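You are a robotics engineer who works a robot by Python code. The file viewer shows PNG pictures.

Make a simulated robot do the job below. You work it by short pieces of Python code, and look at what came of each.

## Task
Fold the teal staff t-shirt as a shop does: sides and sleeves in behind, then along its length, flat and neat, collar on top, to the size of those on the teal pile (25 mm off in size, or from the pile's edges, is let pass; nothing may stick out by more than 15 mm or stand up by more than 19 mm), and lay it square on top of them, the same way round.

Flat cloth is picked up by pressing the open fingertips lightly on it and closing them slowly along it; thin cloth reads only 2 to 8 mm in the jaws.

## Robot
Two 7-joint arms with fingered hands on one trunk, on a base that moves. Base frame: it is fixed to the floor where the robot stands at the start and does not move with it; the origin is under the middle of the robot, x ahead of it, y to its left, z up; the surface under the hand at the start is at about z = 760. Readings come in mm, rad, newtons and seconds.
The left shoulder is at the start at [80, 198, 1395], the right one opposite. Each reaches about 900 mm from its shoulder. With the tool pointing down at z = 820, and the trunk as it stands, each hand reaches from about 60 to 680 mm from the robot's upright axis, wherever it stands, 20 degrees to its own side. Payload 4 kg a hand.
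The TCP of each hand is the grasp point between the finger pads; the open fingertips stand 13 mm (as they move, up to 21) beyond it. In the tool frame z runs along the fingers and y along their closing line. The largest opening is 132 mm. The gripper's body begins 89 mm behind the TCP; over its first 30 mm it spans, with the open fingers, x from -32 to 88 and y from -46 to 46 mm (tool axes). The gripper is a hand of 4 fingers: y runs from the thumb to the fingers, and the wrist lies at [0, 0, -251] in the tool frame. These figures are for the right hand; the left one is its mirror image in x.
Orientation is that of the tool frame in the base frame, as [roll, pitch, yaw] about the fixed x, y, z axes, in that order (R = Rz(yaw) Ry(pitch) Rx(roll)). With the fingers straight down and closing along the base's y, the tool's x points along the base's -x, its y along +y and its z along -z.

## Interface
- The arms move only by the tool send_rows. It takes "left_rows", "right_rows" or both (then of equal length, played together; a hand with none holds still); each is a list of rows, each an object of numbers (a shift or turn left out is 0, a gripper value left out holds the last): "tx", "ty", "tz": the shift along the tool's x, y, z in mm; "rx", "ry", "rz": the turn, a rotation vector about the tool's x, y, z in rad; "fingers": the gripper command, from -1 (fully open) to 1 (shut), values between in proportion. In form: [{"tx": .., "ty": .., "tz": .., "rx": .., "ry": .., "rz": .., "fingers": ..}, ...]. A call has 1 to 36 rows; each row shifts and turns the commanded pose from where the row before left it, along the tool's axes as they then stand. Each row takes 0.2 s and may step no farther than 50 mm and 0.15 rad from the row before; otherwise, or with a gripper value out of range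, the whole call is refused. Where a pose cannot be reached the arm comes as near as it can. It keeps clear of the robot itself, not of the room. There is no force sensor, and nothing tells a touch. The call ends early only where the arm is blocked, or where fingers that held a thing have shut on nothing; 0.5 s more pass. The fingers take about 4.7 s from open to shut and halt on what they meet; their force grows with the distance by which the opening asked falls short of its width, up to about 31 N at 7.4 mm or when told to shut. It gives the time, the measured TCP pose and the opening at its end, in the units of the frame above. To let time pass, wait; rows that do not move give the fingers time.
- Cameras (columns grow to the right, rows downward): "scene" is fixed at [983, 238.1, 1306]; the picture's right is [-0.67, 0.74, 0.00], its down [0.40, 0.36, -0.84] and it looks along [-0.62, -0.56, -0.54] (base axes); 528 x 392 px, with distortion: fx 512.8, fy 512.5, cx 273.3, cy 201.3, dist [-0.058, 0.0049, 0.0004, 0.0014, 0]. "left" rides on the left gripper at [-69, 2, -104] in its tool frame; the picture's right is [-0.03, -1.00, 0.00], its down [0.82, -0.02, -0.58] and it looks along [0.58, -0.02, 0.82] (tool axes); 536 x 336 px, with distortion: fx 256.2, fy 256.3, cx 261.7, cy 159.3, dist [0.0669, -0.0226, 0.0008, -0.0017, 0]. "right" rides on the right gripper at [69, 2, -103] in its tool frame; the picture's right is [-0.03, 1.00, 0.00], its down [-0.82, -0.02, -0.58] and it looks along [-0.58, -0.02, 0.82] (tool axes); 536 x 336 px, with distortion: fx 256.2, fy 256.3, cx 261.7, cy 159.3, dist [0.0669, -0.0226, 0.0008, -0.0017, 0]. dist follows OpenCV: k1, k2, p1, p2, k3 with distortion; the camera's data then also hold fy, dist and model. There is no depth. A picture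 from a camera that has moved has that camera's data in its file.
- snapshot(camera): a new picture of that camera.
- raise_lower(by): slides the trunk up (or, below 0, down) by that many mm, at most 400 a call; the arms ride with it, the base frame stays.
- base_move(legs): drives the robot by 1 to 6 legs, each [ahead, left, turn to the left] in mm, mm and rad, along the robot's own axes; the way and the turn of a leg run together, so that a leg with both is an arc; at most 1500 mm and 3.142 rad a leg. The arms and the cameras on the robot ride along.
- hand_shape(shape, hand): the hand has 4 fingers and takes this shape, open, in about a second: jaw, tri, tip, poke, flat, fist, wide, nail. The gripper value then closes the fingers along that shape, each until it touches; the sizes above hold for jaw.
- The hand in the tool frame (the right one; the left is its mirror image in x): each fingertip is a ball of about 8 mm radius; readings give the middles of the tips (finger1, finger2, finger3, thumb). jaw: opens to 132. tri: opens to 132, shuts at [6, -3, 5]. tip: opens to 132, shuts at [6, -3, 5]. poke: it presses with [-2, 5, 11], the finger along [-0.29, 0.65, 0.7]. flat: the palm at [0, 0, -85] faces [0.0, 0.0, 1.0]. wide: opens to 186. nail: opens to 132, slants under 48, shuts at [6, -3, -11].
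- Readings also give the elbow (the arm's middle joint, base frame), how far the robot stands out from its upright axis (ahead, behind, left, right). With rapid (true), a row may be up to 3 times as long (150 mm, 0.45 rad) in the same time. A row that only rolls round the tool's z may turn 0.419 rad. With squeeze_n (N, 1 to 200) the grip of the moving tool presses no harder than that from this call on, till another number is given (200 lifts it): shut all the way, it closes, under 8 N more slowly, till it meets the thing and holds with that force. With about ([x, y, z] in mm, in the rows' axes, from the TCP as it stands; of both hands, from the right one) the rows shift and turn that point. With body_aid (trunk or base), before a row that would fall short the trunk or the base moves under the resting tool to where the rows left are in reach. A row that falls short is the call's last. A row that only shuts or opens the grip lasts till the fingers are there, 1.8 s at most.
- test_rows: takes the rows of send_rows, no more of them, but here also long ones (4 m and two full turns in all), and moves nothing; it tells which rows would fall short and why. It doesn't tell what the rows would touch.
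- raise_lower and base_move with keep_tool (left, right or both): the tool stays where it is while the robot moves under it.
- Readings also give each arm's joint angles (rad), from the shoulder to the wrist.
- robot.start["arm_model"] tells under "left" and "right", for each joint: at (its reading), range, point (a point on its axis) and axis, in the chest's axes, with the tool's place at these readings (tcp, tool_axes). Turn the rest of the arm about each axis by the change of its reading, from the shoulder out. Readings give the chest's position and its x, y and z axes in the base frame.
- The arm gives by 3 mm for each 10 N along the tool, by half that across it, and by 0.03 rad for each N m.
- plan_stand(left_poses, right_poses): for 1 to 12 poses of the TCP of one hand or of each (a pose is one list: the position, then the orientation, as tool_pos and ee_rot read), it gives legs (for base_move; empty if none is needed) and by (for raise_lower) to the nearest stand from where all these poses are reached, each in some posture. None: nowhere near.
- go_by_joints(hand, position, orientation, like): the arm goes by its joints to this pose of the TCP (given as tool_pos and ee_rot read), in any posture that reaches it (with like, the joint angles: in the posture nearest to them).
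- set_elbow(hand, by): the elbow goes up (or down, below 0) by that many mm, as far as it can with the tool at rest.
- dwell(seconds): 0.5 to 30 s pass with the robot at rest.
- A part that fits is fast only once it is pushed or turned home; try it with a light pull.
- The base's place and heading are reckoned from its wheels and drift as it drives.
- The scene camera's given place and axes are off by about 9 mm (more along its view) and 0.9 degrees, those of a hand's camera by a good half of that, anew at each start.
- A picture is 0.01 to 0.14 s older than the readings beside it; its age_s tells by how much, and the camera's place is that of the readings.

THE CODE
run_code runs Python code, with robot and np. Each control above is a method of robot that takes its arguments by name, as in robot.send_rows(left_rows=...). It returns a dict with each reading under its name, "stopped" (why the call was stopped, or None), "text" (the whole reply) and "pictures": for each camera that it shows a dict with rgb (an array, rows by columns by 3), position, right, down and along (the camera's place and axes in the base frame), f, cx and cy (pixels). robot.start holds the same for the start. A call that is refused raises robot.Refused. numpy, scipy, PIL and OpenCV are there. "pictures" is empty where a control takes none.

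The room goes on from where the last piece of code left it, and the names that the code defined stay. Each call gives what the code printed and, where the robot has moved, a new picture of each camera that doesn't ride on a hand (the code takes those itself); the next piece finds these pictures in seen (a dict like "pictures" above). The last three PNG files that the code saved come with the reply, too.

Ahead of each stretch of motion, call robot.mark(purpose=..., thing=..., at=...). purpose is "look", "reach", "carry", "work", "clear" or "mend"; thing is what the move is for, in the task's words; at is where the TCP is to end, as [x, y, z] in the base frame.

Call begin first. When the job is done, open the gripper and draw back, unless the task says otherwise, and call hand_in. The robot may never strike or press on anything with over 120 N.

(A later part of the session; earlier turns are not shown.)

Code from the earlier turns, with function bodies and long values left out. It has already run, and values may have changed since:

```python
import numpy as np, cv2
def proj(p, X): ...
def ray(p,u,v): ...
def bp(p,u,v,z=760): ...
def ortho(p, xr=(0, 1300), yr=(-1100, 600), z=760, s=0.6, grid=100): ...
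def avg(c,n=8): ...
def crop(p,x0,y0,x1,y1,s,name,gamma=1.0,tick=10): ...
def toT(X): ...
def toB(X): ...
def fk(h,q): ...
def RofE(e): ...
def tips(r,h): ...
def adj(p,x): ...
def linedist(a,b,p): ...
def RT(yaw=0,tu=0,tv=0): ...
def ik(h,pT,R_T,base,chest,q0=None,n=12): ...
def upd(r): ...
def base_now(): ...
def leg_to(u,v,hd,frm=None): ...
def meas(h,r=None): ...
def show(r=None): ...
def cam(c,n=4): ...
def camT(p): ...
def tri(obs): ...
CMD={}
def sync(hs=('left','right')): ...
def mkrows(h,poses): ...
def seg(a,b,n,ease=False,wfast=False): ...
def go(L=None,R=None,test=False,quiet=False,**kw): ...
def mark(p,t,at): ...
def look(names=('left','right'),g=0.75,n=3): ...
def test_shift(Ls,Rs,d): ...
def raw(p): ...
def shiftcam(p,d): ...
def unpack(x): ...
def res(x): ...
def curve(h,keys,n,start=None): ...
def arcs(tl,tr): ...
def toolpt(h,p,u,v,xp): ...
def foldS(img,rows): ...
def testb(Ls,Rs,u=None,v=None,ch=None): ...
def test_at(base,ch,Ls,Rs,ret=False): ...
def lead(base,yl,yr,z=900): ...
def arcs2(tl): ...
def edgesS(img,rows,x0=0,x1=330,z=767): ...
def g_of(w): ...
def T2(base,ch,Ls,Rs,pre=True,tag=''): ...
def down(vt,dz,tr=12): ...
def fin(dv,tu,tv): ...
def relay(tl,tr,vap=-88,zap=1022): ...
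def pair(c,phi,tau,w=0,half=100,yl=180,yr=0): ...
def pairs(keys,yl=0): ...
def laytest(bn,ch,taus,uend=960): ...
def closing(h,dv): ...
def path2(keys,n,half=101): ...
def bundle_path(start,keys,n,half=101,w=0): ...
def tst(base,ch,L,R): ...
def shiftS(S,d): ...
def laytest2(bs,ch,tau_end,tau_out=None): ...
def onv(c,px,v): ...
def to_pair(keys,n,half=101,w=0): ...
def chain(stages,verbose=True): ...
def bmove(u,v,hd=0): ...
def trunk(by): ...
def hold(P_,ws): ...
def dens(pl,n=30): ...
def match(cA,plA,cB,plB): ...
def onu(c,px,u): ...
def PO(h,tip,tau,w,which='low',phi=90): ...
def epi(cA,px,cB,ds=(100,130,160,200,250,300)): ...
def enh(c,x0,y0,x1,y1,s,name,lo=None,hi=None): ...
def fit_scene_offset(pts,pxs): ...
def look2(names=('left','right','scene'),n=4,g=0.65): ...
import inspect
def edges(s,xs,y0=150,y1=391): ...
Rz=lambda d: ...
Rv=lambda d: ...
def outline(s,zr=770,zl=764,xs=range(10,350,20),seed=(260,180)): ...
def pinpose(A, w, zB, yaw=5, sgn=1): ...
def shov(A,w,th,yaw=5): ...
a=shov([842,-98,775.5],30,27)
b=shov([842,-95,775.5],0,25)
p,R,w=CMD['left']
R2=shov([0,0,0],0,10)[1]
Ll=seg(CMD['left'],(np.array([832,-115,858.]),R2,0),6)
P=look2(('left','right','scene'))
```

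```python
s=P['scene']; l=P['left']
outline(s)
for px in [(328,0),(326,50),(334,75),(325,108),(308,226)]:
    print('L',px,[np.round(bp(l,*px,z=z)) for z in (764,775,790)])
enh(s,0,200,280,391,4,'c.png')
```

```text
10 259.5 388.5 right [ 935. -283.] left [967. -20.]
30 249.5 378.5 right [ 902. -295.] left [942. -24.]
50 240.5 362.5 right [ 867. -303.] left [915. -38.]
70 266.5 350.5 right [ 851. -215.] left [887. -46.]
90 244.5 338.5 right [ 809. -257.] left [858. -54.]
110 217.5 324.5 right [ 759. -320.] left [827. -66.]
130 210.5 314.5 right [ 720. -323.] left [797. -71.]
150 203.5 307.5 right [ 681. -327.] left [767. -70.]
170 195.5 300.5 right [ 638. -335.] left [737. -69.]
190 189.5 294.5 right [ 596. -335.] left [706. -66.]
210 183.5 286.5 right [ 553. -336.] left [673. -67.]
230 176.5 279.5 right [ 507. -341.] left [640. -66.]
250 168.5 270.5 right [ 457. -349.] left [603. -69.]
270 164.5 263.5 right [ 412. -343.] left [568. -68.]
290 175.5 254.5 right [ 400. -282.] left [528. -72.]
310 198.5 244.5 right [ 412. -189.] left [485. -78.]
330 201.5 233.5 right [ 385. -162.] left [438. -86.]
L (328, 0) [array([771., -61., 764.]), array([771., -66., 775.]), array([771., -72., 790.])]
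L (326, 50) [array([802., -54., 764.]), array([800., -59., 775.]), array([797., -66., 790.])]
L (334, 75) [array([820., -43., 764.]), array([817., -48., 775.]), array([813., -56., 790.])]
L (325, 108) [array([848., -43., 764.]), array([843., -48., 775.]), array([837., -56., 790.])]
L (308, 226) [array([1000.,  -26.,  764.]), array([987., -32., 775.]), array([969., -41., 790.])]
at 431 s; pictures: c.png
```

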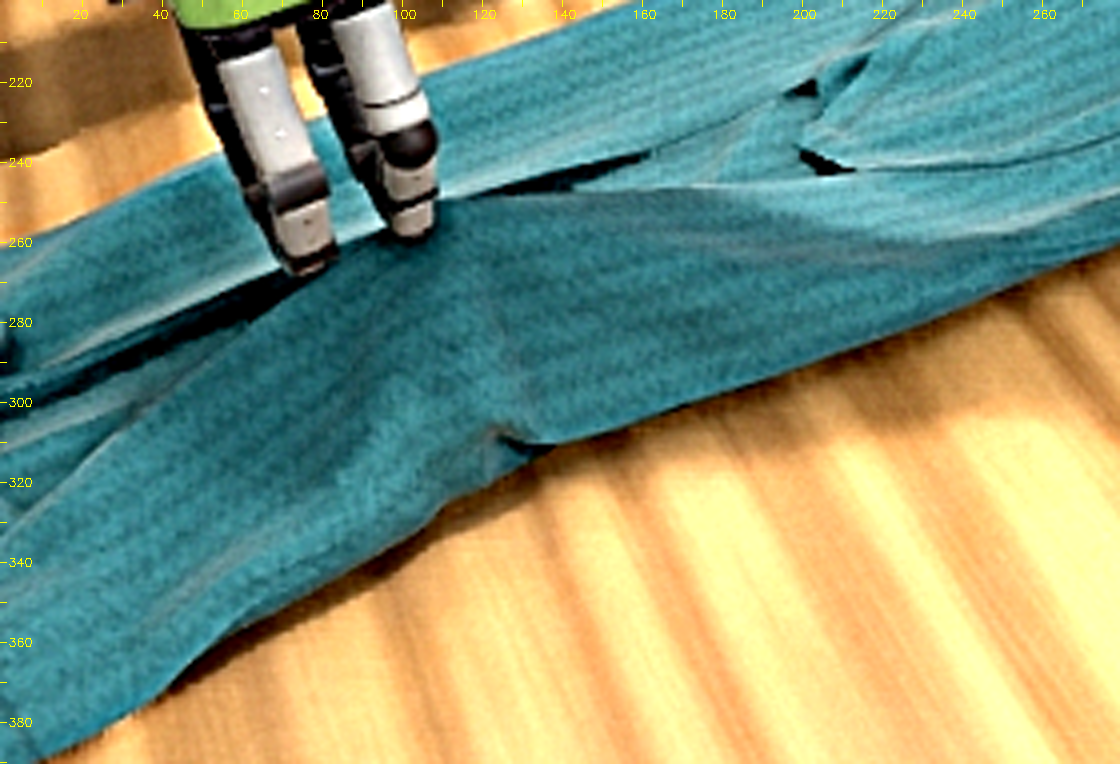

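```python
p,R,w=CMD['left']
R2=shov([0,0,0],0,0)[1]
k=[(0.5,np.array([826,-102,885.]),R2,0),(1.0,np.array([820,-70,892.]),R2,0)]
Ll=curve('left',k,7)
t=go(Ll,None,test=True,quiet=True)
r=go(Ll,None)
P=look2(('left','right','scene'))
outline(P['scene'])
```

```text
every row is in reach
left fingertips at the last pose, as now bent (base frame): [[744.0, -310.0, 892.0], [779.0, -319.0, 890.0], [781.0, -311.0, 891.0], [746.0, -298.0, 889.0]]
t 432.4 stopped None base [ 337.7 -189.8   -1.1] chest 1307.4
  left [820.2 -69.6 892.5] z [  -1.   -0. -100.] y [   9. -100.   -0.] w 10.5 tips [[-18.2, 3.2, 0.7], [18.0, 5.2, 2.2], [17.6, -4.3, 0.9], [-18.4, -9.0, 2.8]] q [-0.169, -0.161, 0.922, 1.26, 1.967, 2.73, 0.67]
  right [ 955.  -389.6  884.1] z [ 14.   0. -99.] y [-99.  -0. -14.] w 59.2 tips [[18.1, 38.2, 6.3], [-18.4, 37.5, 4.5], [-18.0, -38.4, 5.0], [19.2, -38.2, 6.4]] q [-0.016, 0.255, 0.723, 0.885, 2.403, 2.138, -0.744]
   err left [0.2 0.4 0.5] [-0.   0.3 -0. ]
   err right [ 0.1  0.9 -0.6] [-0.   0.1 -0. ]
10 259.5 382.5 right [ 935. -283.] left [966. -30.]
30 249.5 373.5 right [ 902. -295.] left [941. -32.]
50 240.5 359.5 right [ 867. -303.] left [914. -43.]
70 242.5 343.5 right [ 838. -280.] left [884. -58.]
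90 266.5 326.5 right [ 823. -199.] left [853. -76.]
110 255.5 309.5 right [ 787. -211.] left [819. -95.]
130 210.5 307.5 right [ 720. -323.] left [793. -84.]
150 203.5 295.5 right [ 681. -327.] left [759. -94.]
170 195.5 278.5 right [ 638. -335.] left [ 720. -115.]
190 189.5 280.5 right [ 596. -335.] left [694. -95.]
210 183.5 280.5 right [ 553. -336.] left [668. -80.]
230 176.5 277.5 right [ 507. -341.] left [638. -70.]
250 168.5 271.5 right [ 457. -349.] left [604. -67.]
270 164.5 265.5 right [ 412. -343.] left [570. -64.]
290 175.5 256.5 right [ 400. -282.] left [531. -67.]
310 198.5 246.5 right [ 412. -189.] left [488. -73.]
330 202.5 234.5 right [ 387. -159.] left [440. -84.]
at 434 s; pictures: scene, left.png, right.png, scene.png
```

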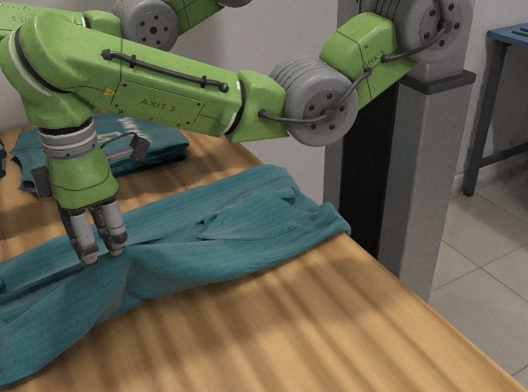

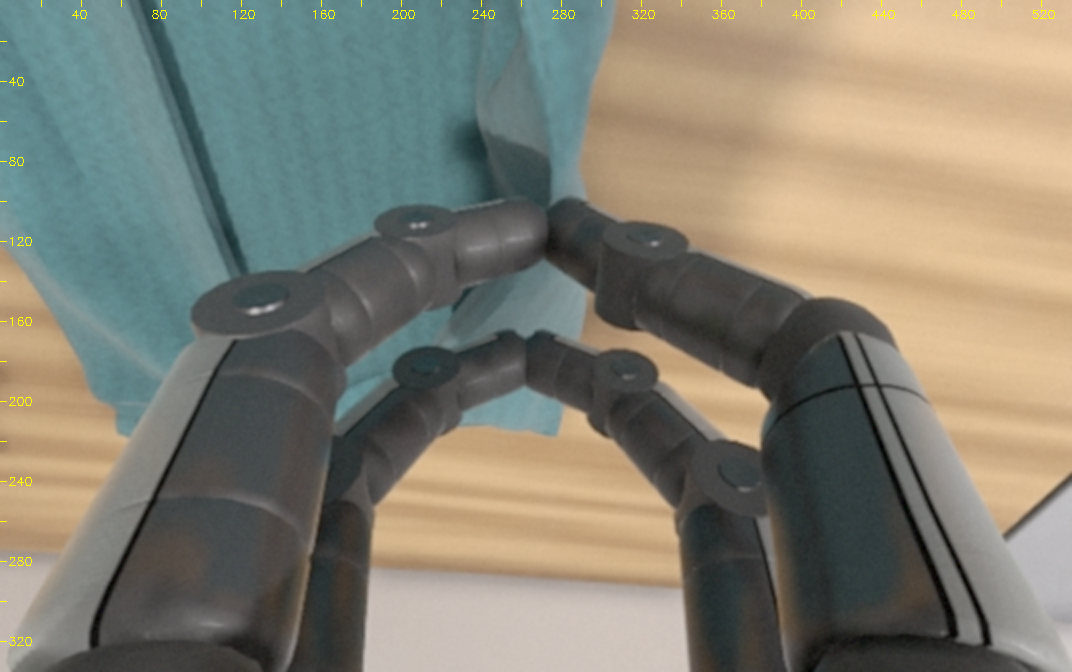

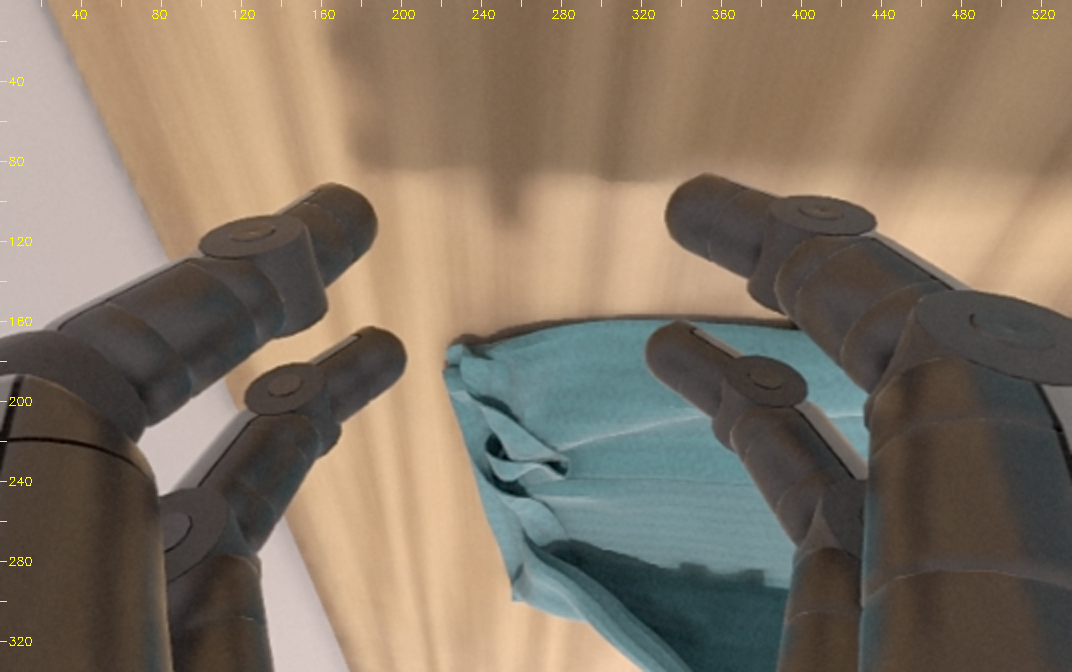

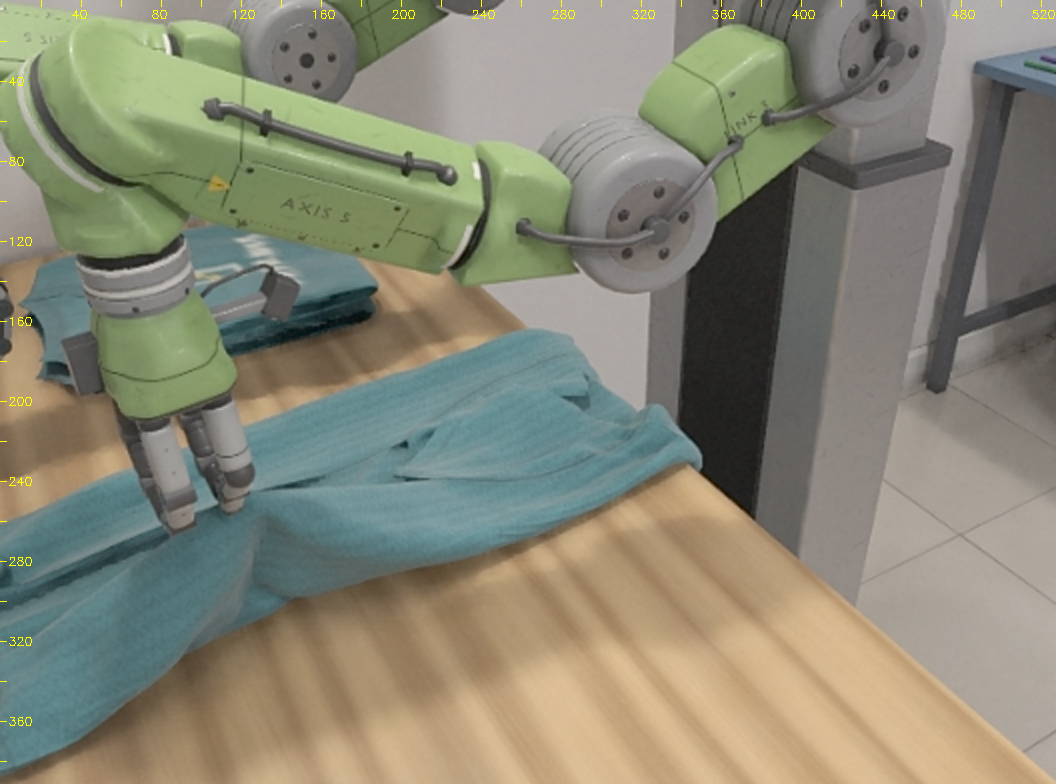

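```python
p,R,w=CMD['left']
R2=shov([0,0,0],0,12)[1]; R3=shov([0,0,0],0,25)[1]
k=[(0.35,np.array([830,-108,868.]),R2,0),(0.7,np.array([839,-142,828.]),R3,0),(1.0,np.array([843,-160,797.]),R3,0)]
Ll=curve('left',k,11)
r=go(Ll,None)
P=look2(('left','right','scene'))
outline(P['scene'])
```

```text
t 436.2 stopped None base [ 337.7 -189.8   -1.1] chest 1307.4
  left [ 842.6 -160.5  797.4] z [ -4.  42. -90.] y [  8. -90. -43.] w 10.5 tips [[-18.2, 3.2, 0.7], [18.0, 5.2, 2.2], [17.6, -4.3, 0.9], [-18.4, -9.0, 2.8]] q [-0.546, 0.358, 0.424, 0.81, 1.909, 2.349, 1.293]
  right [ 955.1 -390.4  883.8] z [ 14.   0. -99.] y [-99.  -0. -14.] w 59.2 tips [[18.1, 38.2, 6.3], [-18.4, 37.5, 4.5], [-18.0, -38.4, 5.0], [19.2, -38.2, 6.4]] q [-0.016, 0.253, 0.724, 0.887, 2.403, 2.138, -0.744]
   err left [-0.4 -0.5  0.4] [ 0.2  0.2 -0. ]
   err right [ 0.2  0.1 -0.9] [0.1 0.1 0. ]
10 259.5 380.5 right [ 935. -283.] left [965. -33.]
30 250.5 371.5 right [ 902. -292.] left [940. -36.]
50 258.5 358.5 right [ 876. -253.] left [913. -45.]
70 285.5 342.5 right [ 860. -170.] left [884. -60.]
90 225.5 332.5 right [ 797. -313.] left [856. -65.]
110 217.5 324.5 right [ 759. -320.] left [827. -66.]
130 210.5 315.5 right [ 720. -323.] left [797. -69.]
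150 203.5 302.5 right [ 681. -327.] left [764. -80.]
170 195.5 297.5 right [ 638. -335.] left [734. -75.]
190 189.5 290.5 right [ 596. -335.] left [703. -74.]
210 183.5 282.5 right [ 553. -336.] left [669. -75.]
230 176.5 274.5 right [ 507. -341.] left [635. -77.]
250 168.5 265.5 right [ 457. -349.] left [598. -80.]
270 164.5 258.5 right [ 412. -343.] left [561. -79.]
290 175.5 250.5 right [ 400. -282.] left [523. -81.]
310 198.5 243.5 right [ 412. -189.] left [484. -80.]
330 202.5 232.5 right [ 387. -159.] left [437. -88.]
at 436 s; pictures: scene, left.png, right.png, scene.png
```

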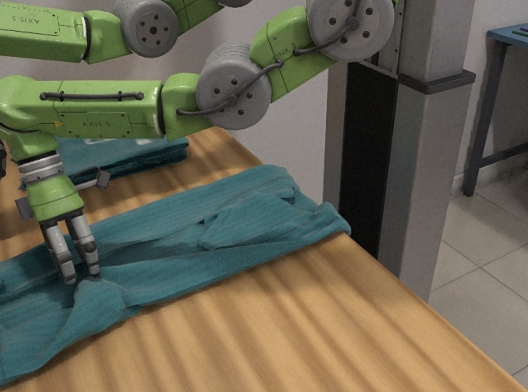

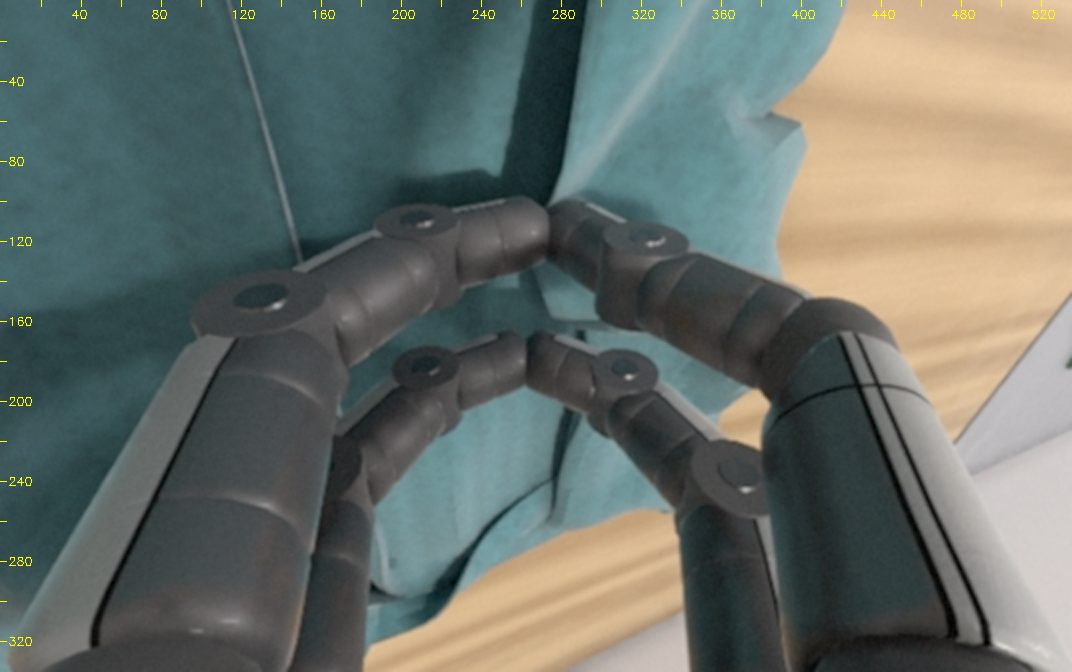

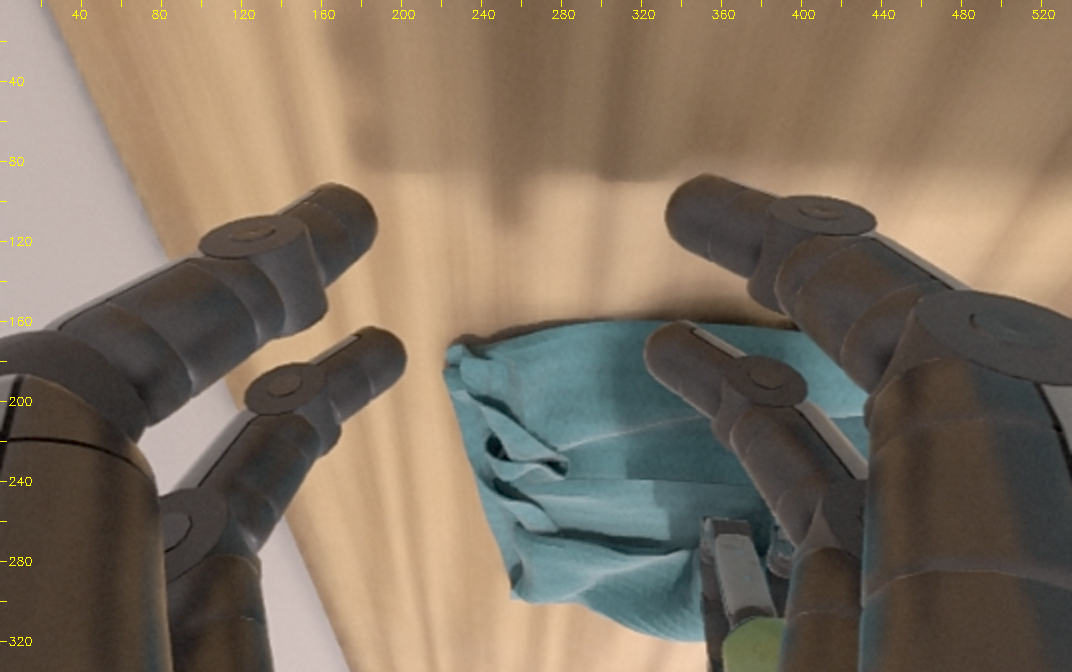

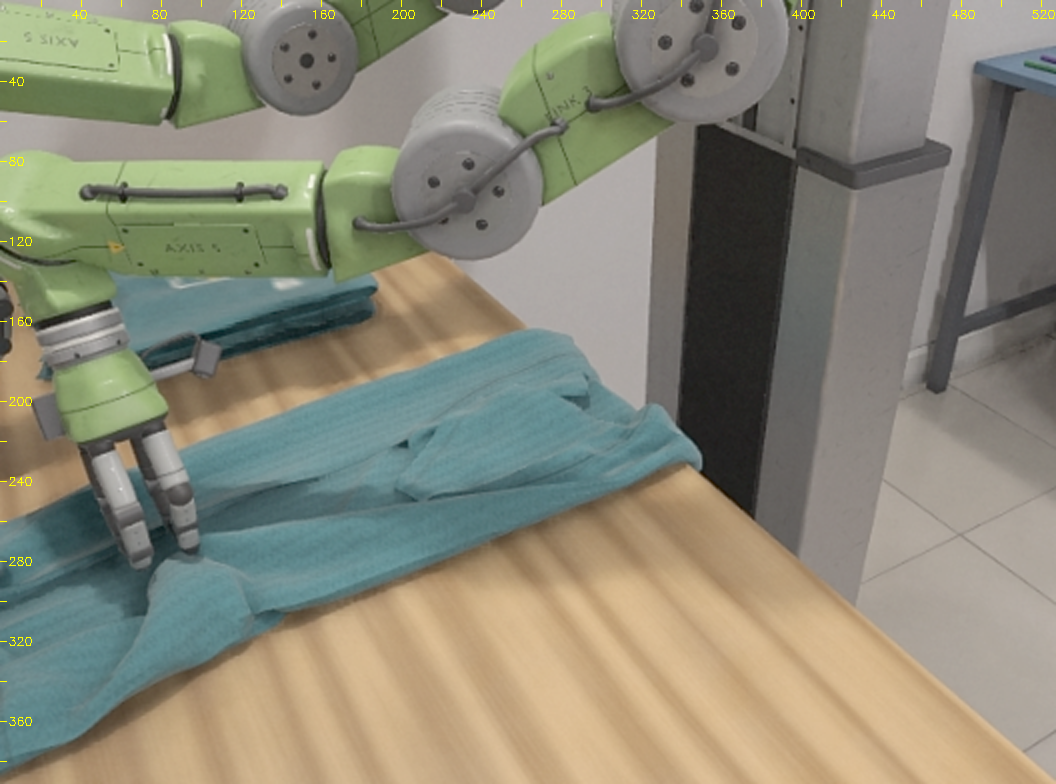

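```python
from PIL import Image
print(robot.start.keys())
s0=robot.start['pictures']['scene']
print({k:v for k,v in s0.items() if k!='rgb'})
Image.fromarray(s0['rgb']).resize((1056,784),Image.LANCZOS).save('a.png')
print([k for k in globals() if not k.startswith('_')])
```

```text
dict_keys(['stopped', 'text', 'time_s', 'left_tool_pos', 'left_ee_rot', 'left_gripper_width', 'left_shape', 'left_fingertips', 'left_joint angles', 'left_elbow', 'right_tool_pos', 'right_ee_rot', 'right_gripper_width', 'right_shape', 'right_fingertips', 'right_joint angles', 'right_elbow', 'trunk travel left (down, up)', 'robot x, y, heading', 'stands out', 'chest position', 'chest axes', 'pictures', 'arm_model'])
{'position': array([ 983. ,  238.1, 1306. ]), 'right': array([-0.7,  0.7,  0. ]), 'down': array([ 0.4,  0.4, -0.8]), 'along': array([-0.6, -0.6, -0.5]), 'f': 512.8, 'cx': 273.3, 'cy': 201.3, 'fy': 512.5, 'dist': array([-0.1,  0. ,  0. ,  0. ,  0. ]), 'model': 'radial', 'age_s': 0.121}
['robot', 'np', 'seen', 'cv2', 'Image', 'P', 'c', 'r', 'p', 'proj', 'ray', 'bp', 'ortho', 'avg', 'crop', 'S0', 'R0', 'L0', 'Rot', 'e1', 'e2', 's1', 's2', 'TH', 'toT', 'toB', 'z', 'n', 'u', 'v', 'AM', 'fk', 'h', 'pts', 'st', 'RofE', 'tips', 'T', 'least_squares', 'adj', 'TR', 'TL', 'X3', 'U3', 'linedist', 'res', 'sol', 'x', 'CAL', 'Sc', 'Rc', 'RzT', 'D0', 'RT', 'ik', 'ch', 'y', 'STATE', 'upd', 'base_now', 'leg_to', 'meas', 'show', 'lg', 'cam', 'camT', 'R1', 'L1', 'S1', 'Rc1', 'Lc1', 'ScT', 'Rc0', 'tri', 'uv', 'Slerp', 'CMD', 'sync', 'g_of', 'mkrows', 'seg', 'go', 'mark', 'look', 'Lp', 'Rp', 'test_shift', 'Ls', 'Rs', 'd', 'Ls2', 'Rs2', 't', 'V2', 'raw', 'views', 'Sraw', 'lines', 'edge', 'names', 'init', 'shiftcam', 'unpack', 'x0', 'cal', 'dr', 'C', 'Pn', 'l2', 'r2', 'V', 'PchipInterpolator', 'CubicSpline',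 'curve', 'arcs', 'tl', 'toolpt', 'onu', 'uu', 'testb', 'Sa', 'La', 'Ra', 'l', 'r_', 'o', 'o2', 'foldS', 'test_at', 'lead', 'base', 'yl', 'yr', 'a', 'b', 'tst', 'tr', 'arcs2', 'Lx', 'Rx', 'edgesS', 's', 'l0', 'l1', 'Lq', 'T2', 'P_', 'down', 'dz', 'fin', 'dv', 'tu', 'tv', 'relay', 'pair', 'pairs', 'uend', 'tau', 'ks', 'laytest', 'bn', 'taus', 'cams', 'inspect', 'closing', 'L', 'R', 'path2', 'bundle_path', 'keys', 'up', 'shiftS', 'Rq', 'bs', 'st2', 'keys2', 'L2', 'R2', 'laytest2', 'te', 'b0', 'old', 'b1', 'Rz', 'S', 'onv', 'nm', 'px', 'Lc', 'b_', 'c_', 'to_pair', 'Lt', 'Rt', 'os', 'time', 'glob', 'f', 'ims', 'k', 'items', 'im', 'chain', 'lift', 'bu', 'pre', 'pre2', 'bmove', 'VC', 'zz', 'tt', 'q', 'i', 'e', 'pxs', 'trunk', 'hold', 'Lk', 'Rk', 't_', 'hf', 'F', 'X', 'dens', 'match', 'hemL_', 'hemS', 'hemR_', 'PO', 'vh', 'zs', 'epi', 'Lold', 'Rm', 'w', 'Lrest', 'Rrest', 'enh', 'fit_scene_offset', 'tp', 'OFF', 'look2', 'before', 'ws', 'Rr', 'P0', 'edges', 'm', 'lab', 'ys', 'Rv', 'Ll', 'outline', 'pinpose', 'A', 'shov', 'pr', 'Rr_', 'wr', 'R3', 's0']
at 436 s; pictures: a.png
```

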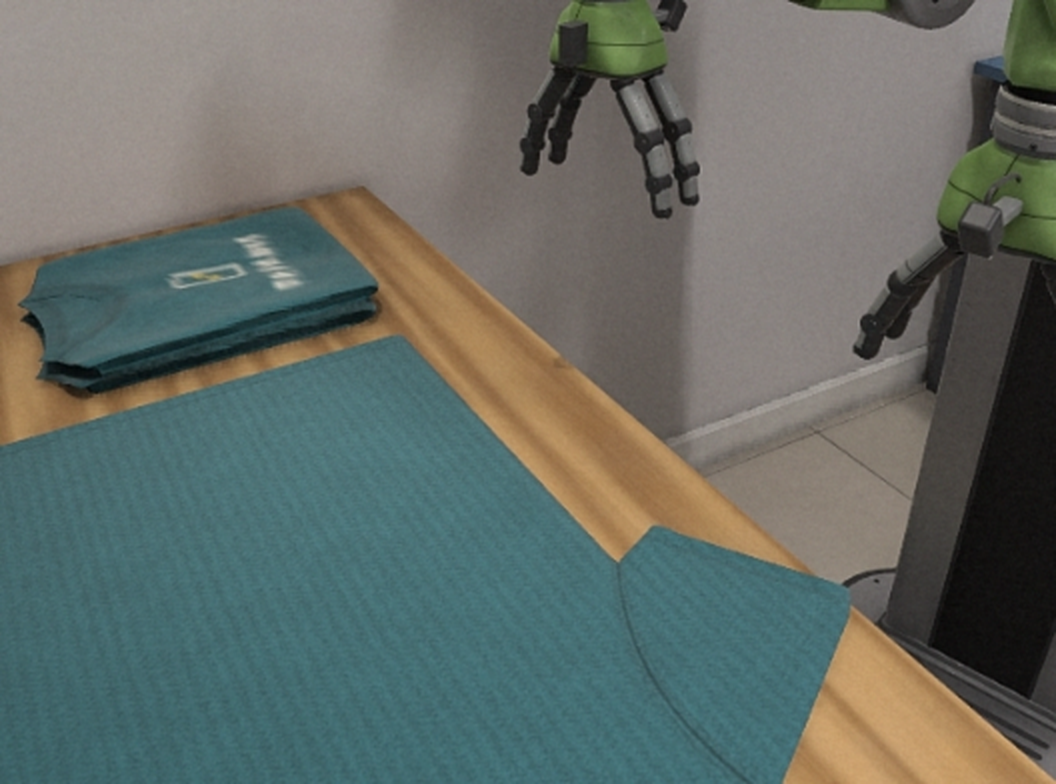

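```python
sT=dict(P['scene']); sT['rgb']=s0['rgb']
pts={'hem':(200.5,168),'armpit':(309,281),'under':(327,263),'corner':(425,295),'top1':(391,391),'armhole':(376,391),'hem2':(0,221)}
Q={k:bp(sT,*v,z=762)[:2] for k,v in pts.items()}
ax=(Q['armpit']-Q['hem']); Ls_=np.linalg.norm(ax); ax/=Ls_; nx=np.array([-ax[1],ax[0]])
print('seam length',Ls_)
for k,q in Q.items(): print(k,np.round(q),'along from armpit',round((q-Q['armpit'])@ax),'out',round((q-Q['armpit'])@nx))
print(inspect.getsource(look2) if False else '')
s=P['scene']; enh(s,180,150,360,300,6,'a.png')
```

```text
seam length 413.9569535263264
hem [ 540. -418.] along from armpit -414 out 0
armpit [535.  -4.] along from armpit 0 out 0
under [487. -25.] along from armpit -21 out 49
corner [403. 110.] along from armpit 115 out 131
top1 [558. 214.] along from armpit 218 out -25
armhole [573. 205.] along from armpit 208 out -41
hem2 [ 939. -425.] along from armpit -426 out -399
at 436 s; pictures: a.png
```

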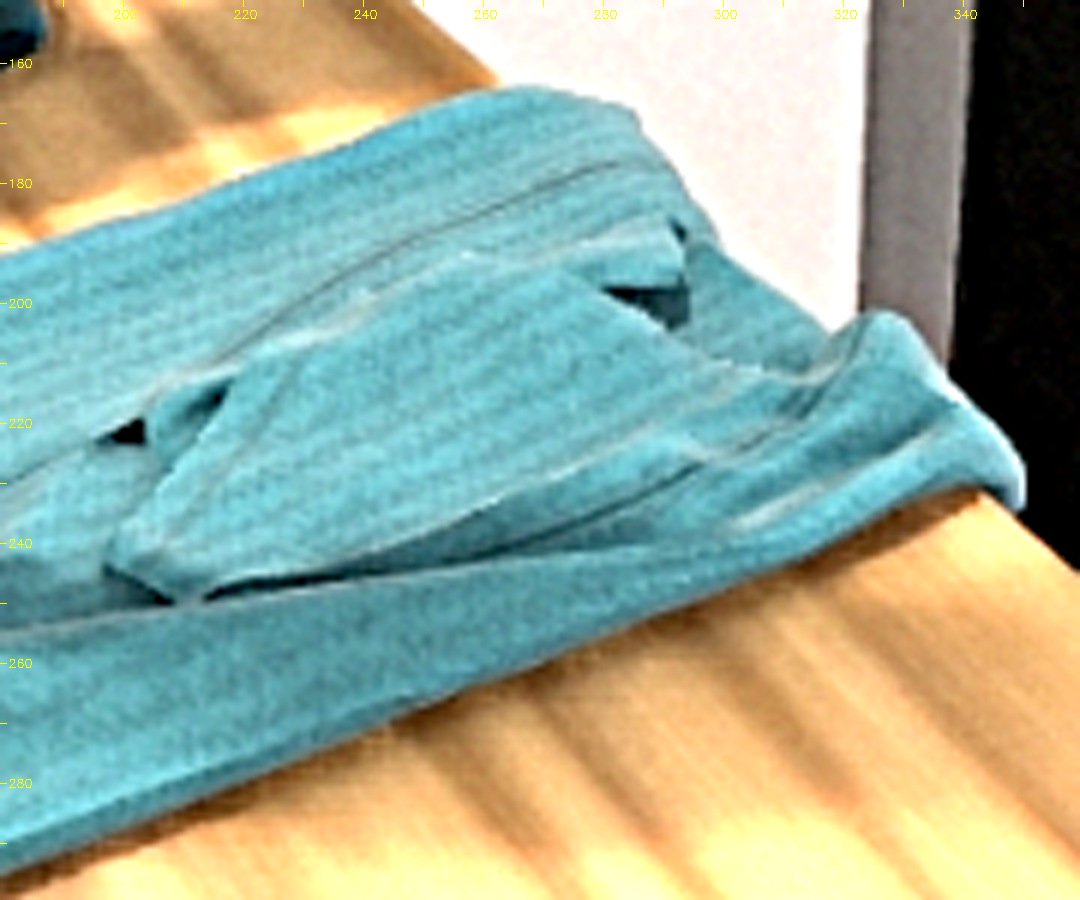

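```python
P=look2(('left','right','scene'),n=12,g=0.5)
l=P['left']; c=P['right']
enh(l,220,0,340,290,5,'a.png',lo=10,hi=140)
enh(c,230,230,400,336,6,'b.png',lo=10,hi=150)
```

```text
at 436 s; pictures: scene.png, a.png, b.png
```

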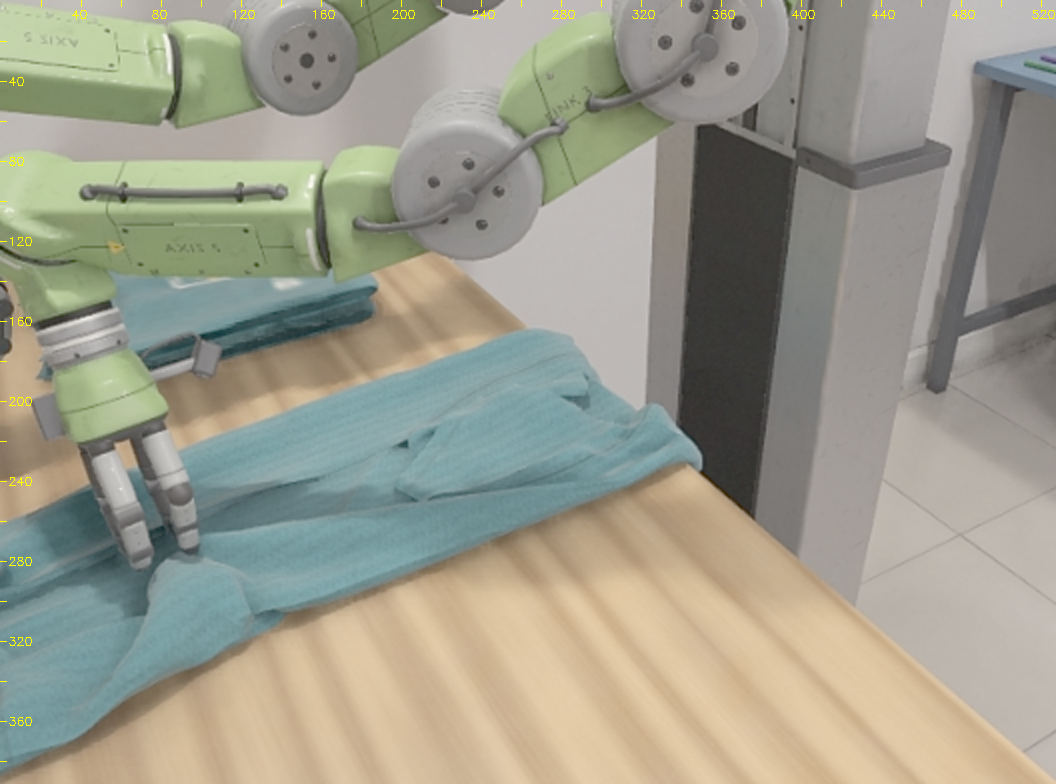

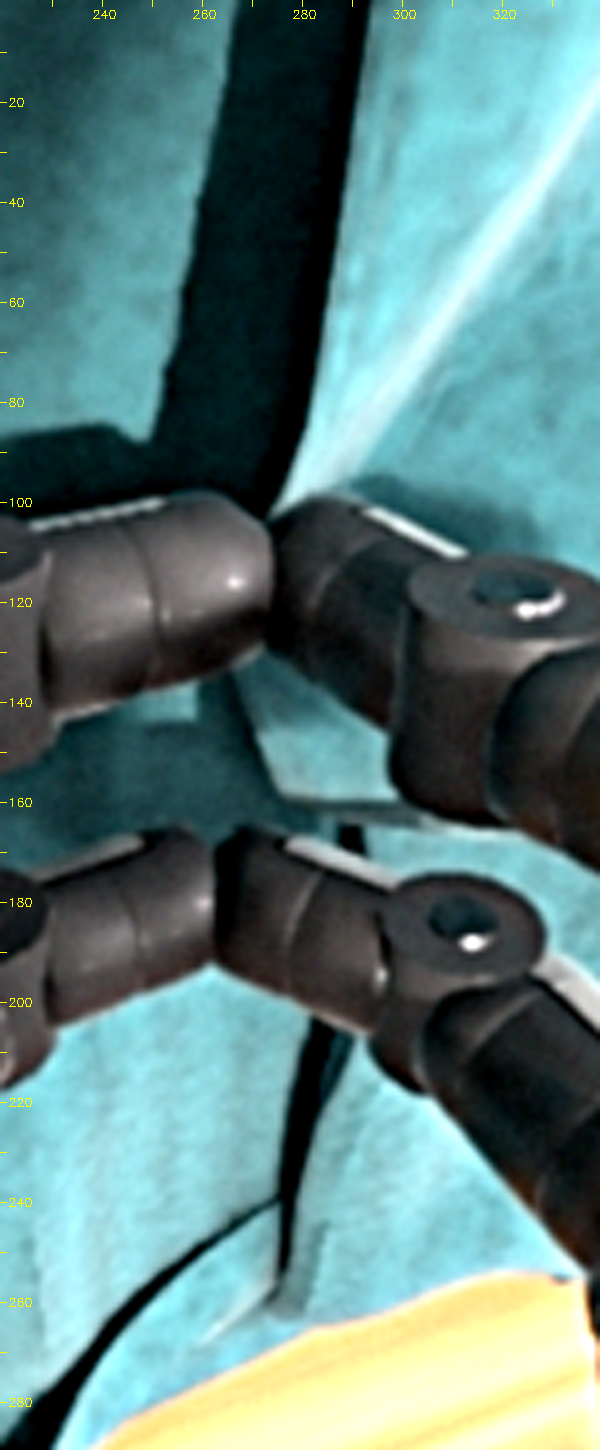

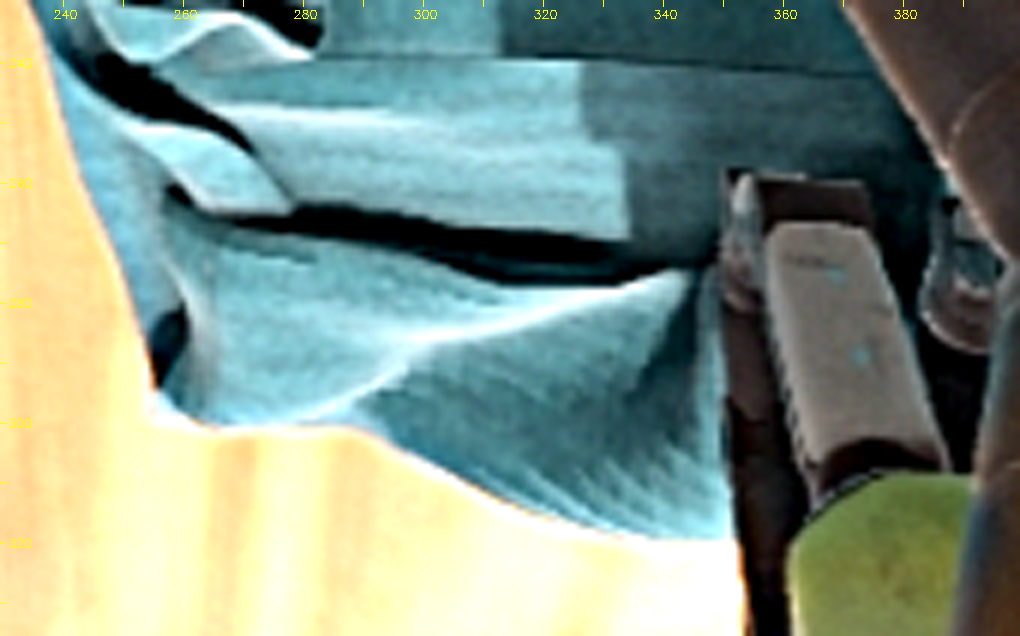

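```python
mark('clear','teal staff t-shirt: left side flap',[760,-160,915])
p,R,w=CMD['left']
R0=Rz(5)@np.array([[1,0,0],[0,-1,0],[0,0,-1.]])
a=(p+np.array([0,-2,-8.]),R,0); b=(p+np.array([0,-14,-6.]),R,26)
Ll=[a]+seg(a,b,4)
Ll+=curve('left',[(0.35,np.array([835,-178,835.]),shov([0,0,0],0,15)[1],45),(1.0,np.array([760,-160,915.]),R0,100)],11,start=b)
pr,Rr_,wr=CMD['right']
Rr=[CMD['right']]*5+seg(CMD['right'],(np.array([820,-410,880.]),PO('right',[0,0,0],0,0,'low')[1],100),11,ease=True)
t=go(Ll,Rr,test=True,quiet=True)
if 'every row' in t['text']:
    r=go(Ll,Rr)
    mark('reach','teal staff t-shirt: left sleeve',[520,-300,800])
    bmove(70,-190)
    P=look2()
```

```text
every row is in reach
left fingertips at the last pose, as now bent (base frame): [[660.0, -378.0, 915.0], [694.0, -387.0, 913.0], [696.0, -379.0, 914.0], [662.0, -366.0, 912.0]]
right fingertips at the last pose, as now bent (base frame): [[620.0, -641.0, 873.0], [631.0, -606.0, 874.0], [703.0, -629.0, 874.0], [692.0, -663.0, 873.0]]
t 440.3 stopped None base [ 337.8 -189.7   -1.1] chest 1307.4
  left [ 759.7 -159.6  915.9] z [  -1.    0. -100.] y [   9. -100.   -0.] w 98.6 tips [[-18.3, 58.0, 5.4], [18.0, 57.4, 5.8], [18.0, -57.3, 4.6], [-18.8, -57.4, 6.1]] q [-0.436, -0.342, 1.143, 1.253, 1.862, 2.845, 0.831]
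  right [ 820.5 -409.3  879.5] z [   0.    1. -100.] y [-100.    0.   -0.] w 98.9 tips [[17.7, 57.8, 4.8], [-17.6, 58.1, 6.3], [-17.4, -58.3, 6.4], [18.2, -57.3, 7.1]] q [0.035, -0.257, 1.089, 1.096, 2.171, 2.489, -1.026]
   err left [-0.3  0.4  0.9] [ 0.1  0.3 -0. ]
   err right [ 0.5  0.7 -0.5] [ 0.4 -0.2 -0. ]
t 442.9 stopped None base [  75.3 -187.2   -0.1] chest 1307.5
  left [ 496.  -153.2  915.8] z [  -1.    0. -100.] y [ 10. -99.  -0.] w 98.9 tips [[-18.3, 58.0, 5.4], [18.0, 57.4, 5.8], [18.0, -57.3, 4.6], [-18.8, -57.4, 6.1]] q [-0.438, -0.337, 1.14, 1.251, 1.864, 2.843, 0.833]
  right [ 560.6 -401.   879.9] z [   0.    0. -100.] y [-100.   -2.   -0.] w 98.9 tips [[17.7, 57.8, 4.8], [-17.6, 58.1, 6.3], [-17.4, -58.3, 6.4], [18.2, -57.3, 7.1]] q [0.031, -0.255, 1.089, 1.094, 2.168, 2.489, -1.025]
at 443 s; pictures: scene, left.png, right.png, scene.png
```

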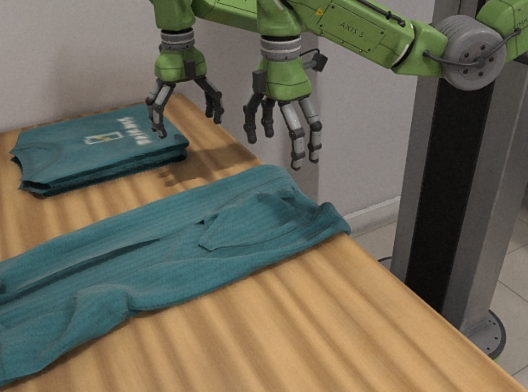

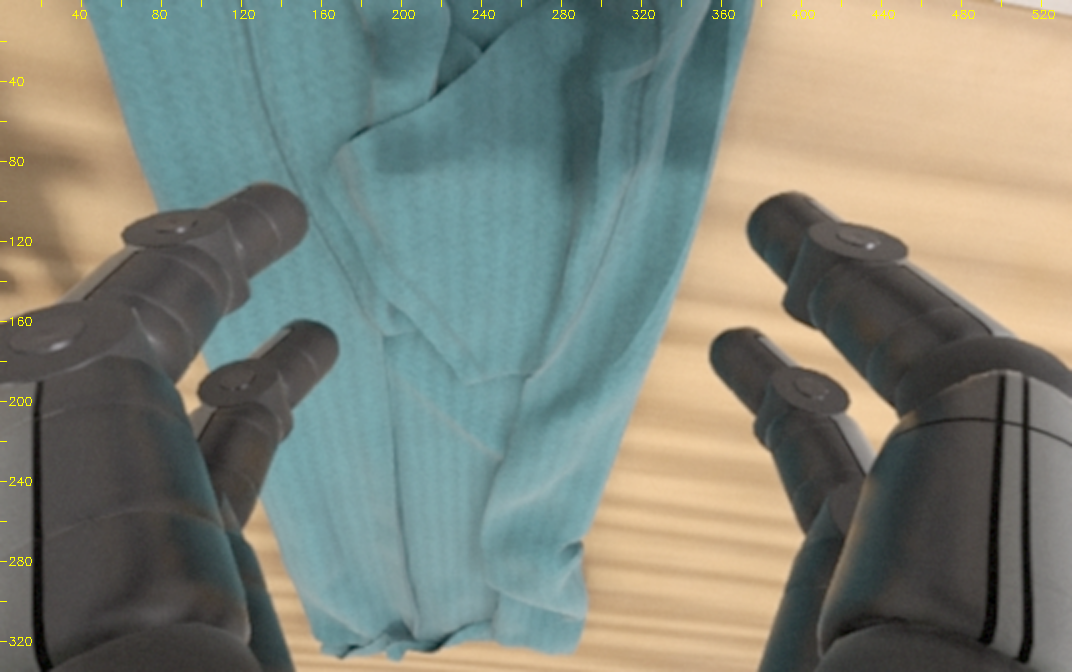

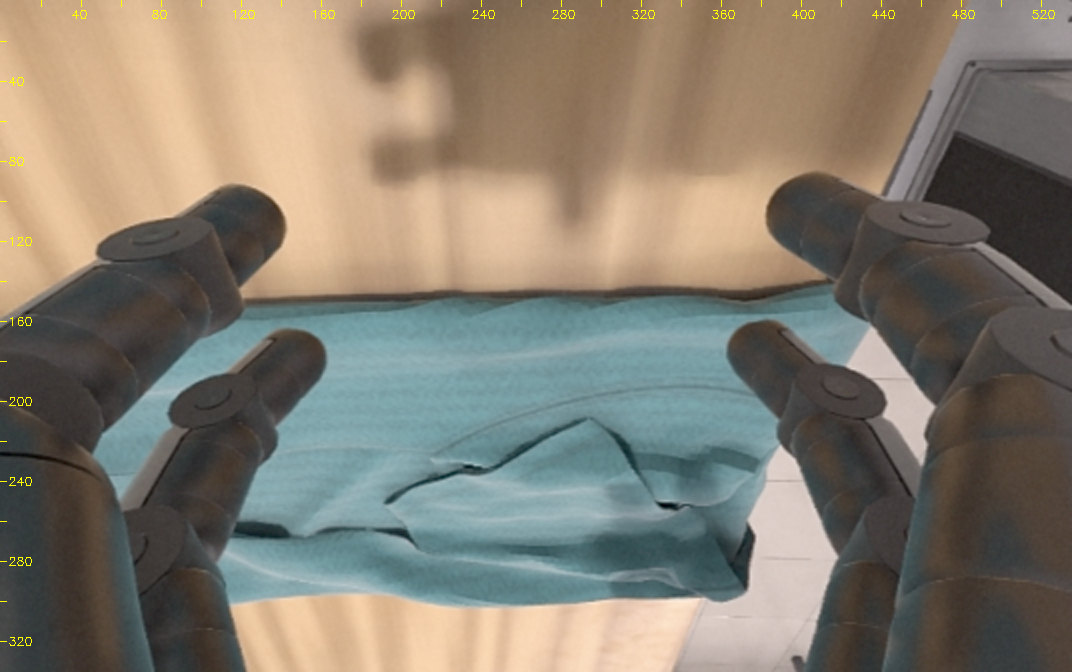

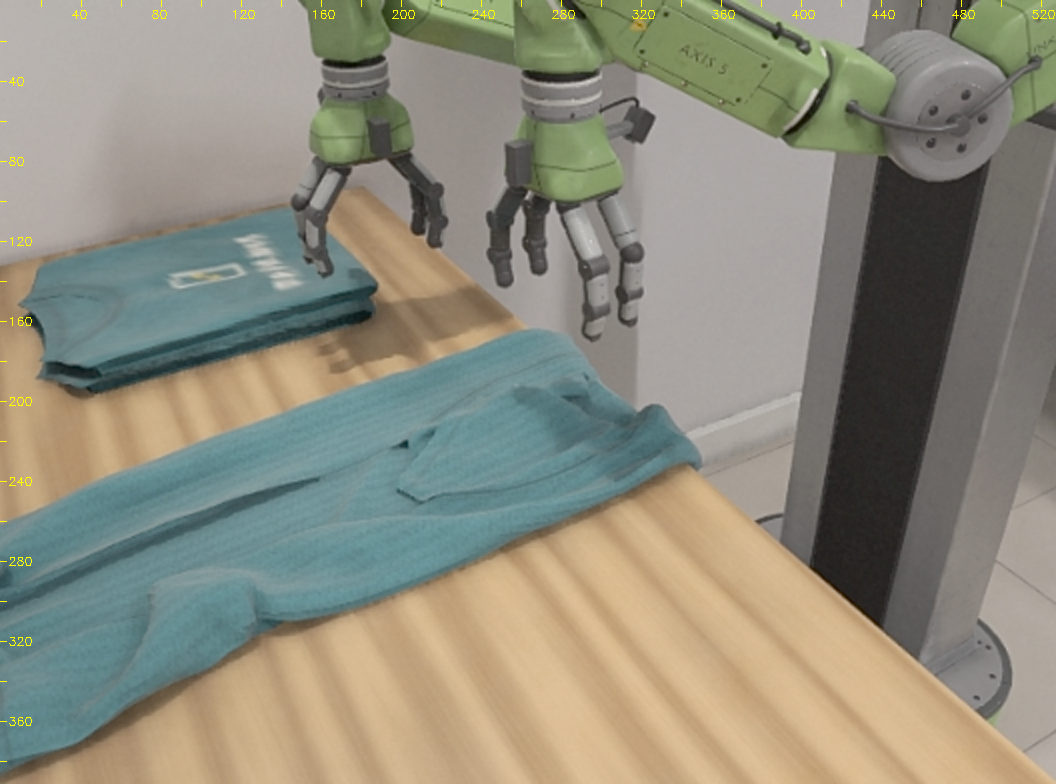

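```python
P=look2(n=8)
l=P['left']; c=P['right']; s=P['scene']
enh(c,170,170,410,310,4,'a.png')
enh(l,130,0,390,230,4,'b.png')
def T3(*obs):
    o=tri(list(obs)); return o
try:
    print('corner',tri([(l,168,74),(c,294,209)]))
except Exception as e:
    print('tri err',e)
    print('corner',tri([(l,(168,74)),(c,(294,209))]))
for px in [(48,0),(78,98),(105,190),(135,260),(160,320),(376,0),(355,95),(335,160),(315,205),(295,255),(291,290),(288,325)]:
    print('L',px,[np.round(bp(l,*px,z=z)) for z in (765,775)])
for px in [(130,151),(200,151),(260,150),(330,149),(400,146),(130,298),(170,296),(230,302),(290,300),(345,298)]:
    print('R',px,[np.round(bp(c,*px,z=z)) for z in (765,775,785)])
```

```text
tri err too many values to unpack (expected 2)
corner (array([ 521. , -243.1,  766.2]), [4.6, 4.6])
L (48, 0) [array([ 470., -335.,  765.]), array([ 468., -328.,  775.])]
L (78, 98) [array([ 554., -335.,  765.]), array([ 549., -328.,  775.])]
L (105, 190) [array([ 679., -336.,  765.]), array([ 669., -329.,  775.])]
L (135, 260) [array([ 828., -320.,  765.]), array([ 813., -314.,  775.])]
L (160, 320) [array([1030., -298.,  765.]), array([1007., -293.,  775.])]
L (376, 0) [array([434., -69., 765.]), array([434., -72., 775.])]
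L (355, 95) [array([514., -58., 765.]), array([511., -62., 775.])]
L (335, 160) [array([596., -54., 765.]), array([589., -59., 775.])]
L (315, 205) [array([673., -60., 765.]), array([663., -64., 775.])]
L (295, 255) [array([786., -65., 765.]), array([772., -69., 775.])]
L (291, 290) [array([890., -52., 765.]), array([871., -57., 775.])]
L (288, 325) [array([1024.,  -33.,  765.]), array([1001.,  -38.,  775.])]
R (130, 151) [array([ 693., -322.,  765.]), array([ 687., -329.,  775.]), array([ 680., -335.,  785.])]
R (200, 151) [array([ 624., -322.,  765.]), array([ 621., -329.,  775.]), array([ 618., -335.,  785.])]
R (260, 150) [array([ 564., -323.,  765.]), array([ 564., -330.,  775.]), array([ 564., -336.,  785.])]
R (330, 149) [array([ 495., -324.,  765.]), array([ 498., -331.,  775.]), array([ 501., -337.,  785.])]
R (400, 146) [array([ 428., -327.,  765.]), array([ 434., -334.,  775.]), array([ 441., -340.,  785.])]
R (130, 298) [array([775., -39., 765.]), array([765., -59., 775.]), array([755., -79., 785.])]
R (170, 296) [array([711., -43., 765.]), array([704., -63., 775.]), array([697., -82., 785.])]
R (230, 302) [array([617., -22., 765.]), array([614., -43., 775.]), array([611., -63., 785.])]
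R (290, 300) [array([518., -28., 765.]), array([520., -49., 775.]), array([522., -69., 785.])]
R (345, 298) [array([430., -37., 765.]), array([436., -57., 775.]), array([442., -77., 785.])]
at 443 s; pictures: scene.png, a.png, b.png
```

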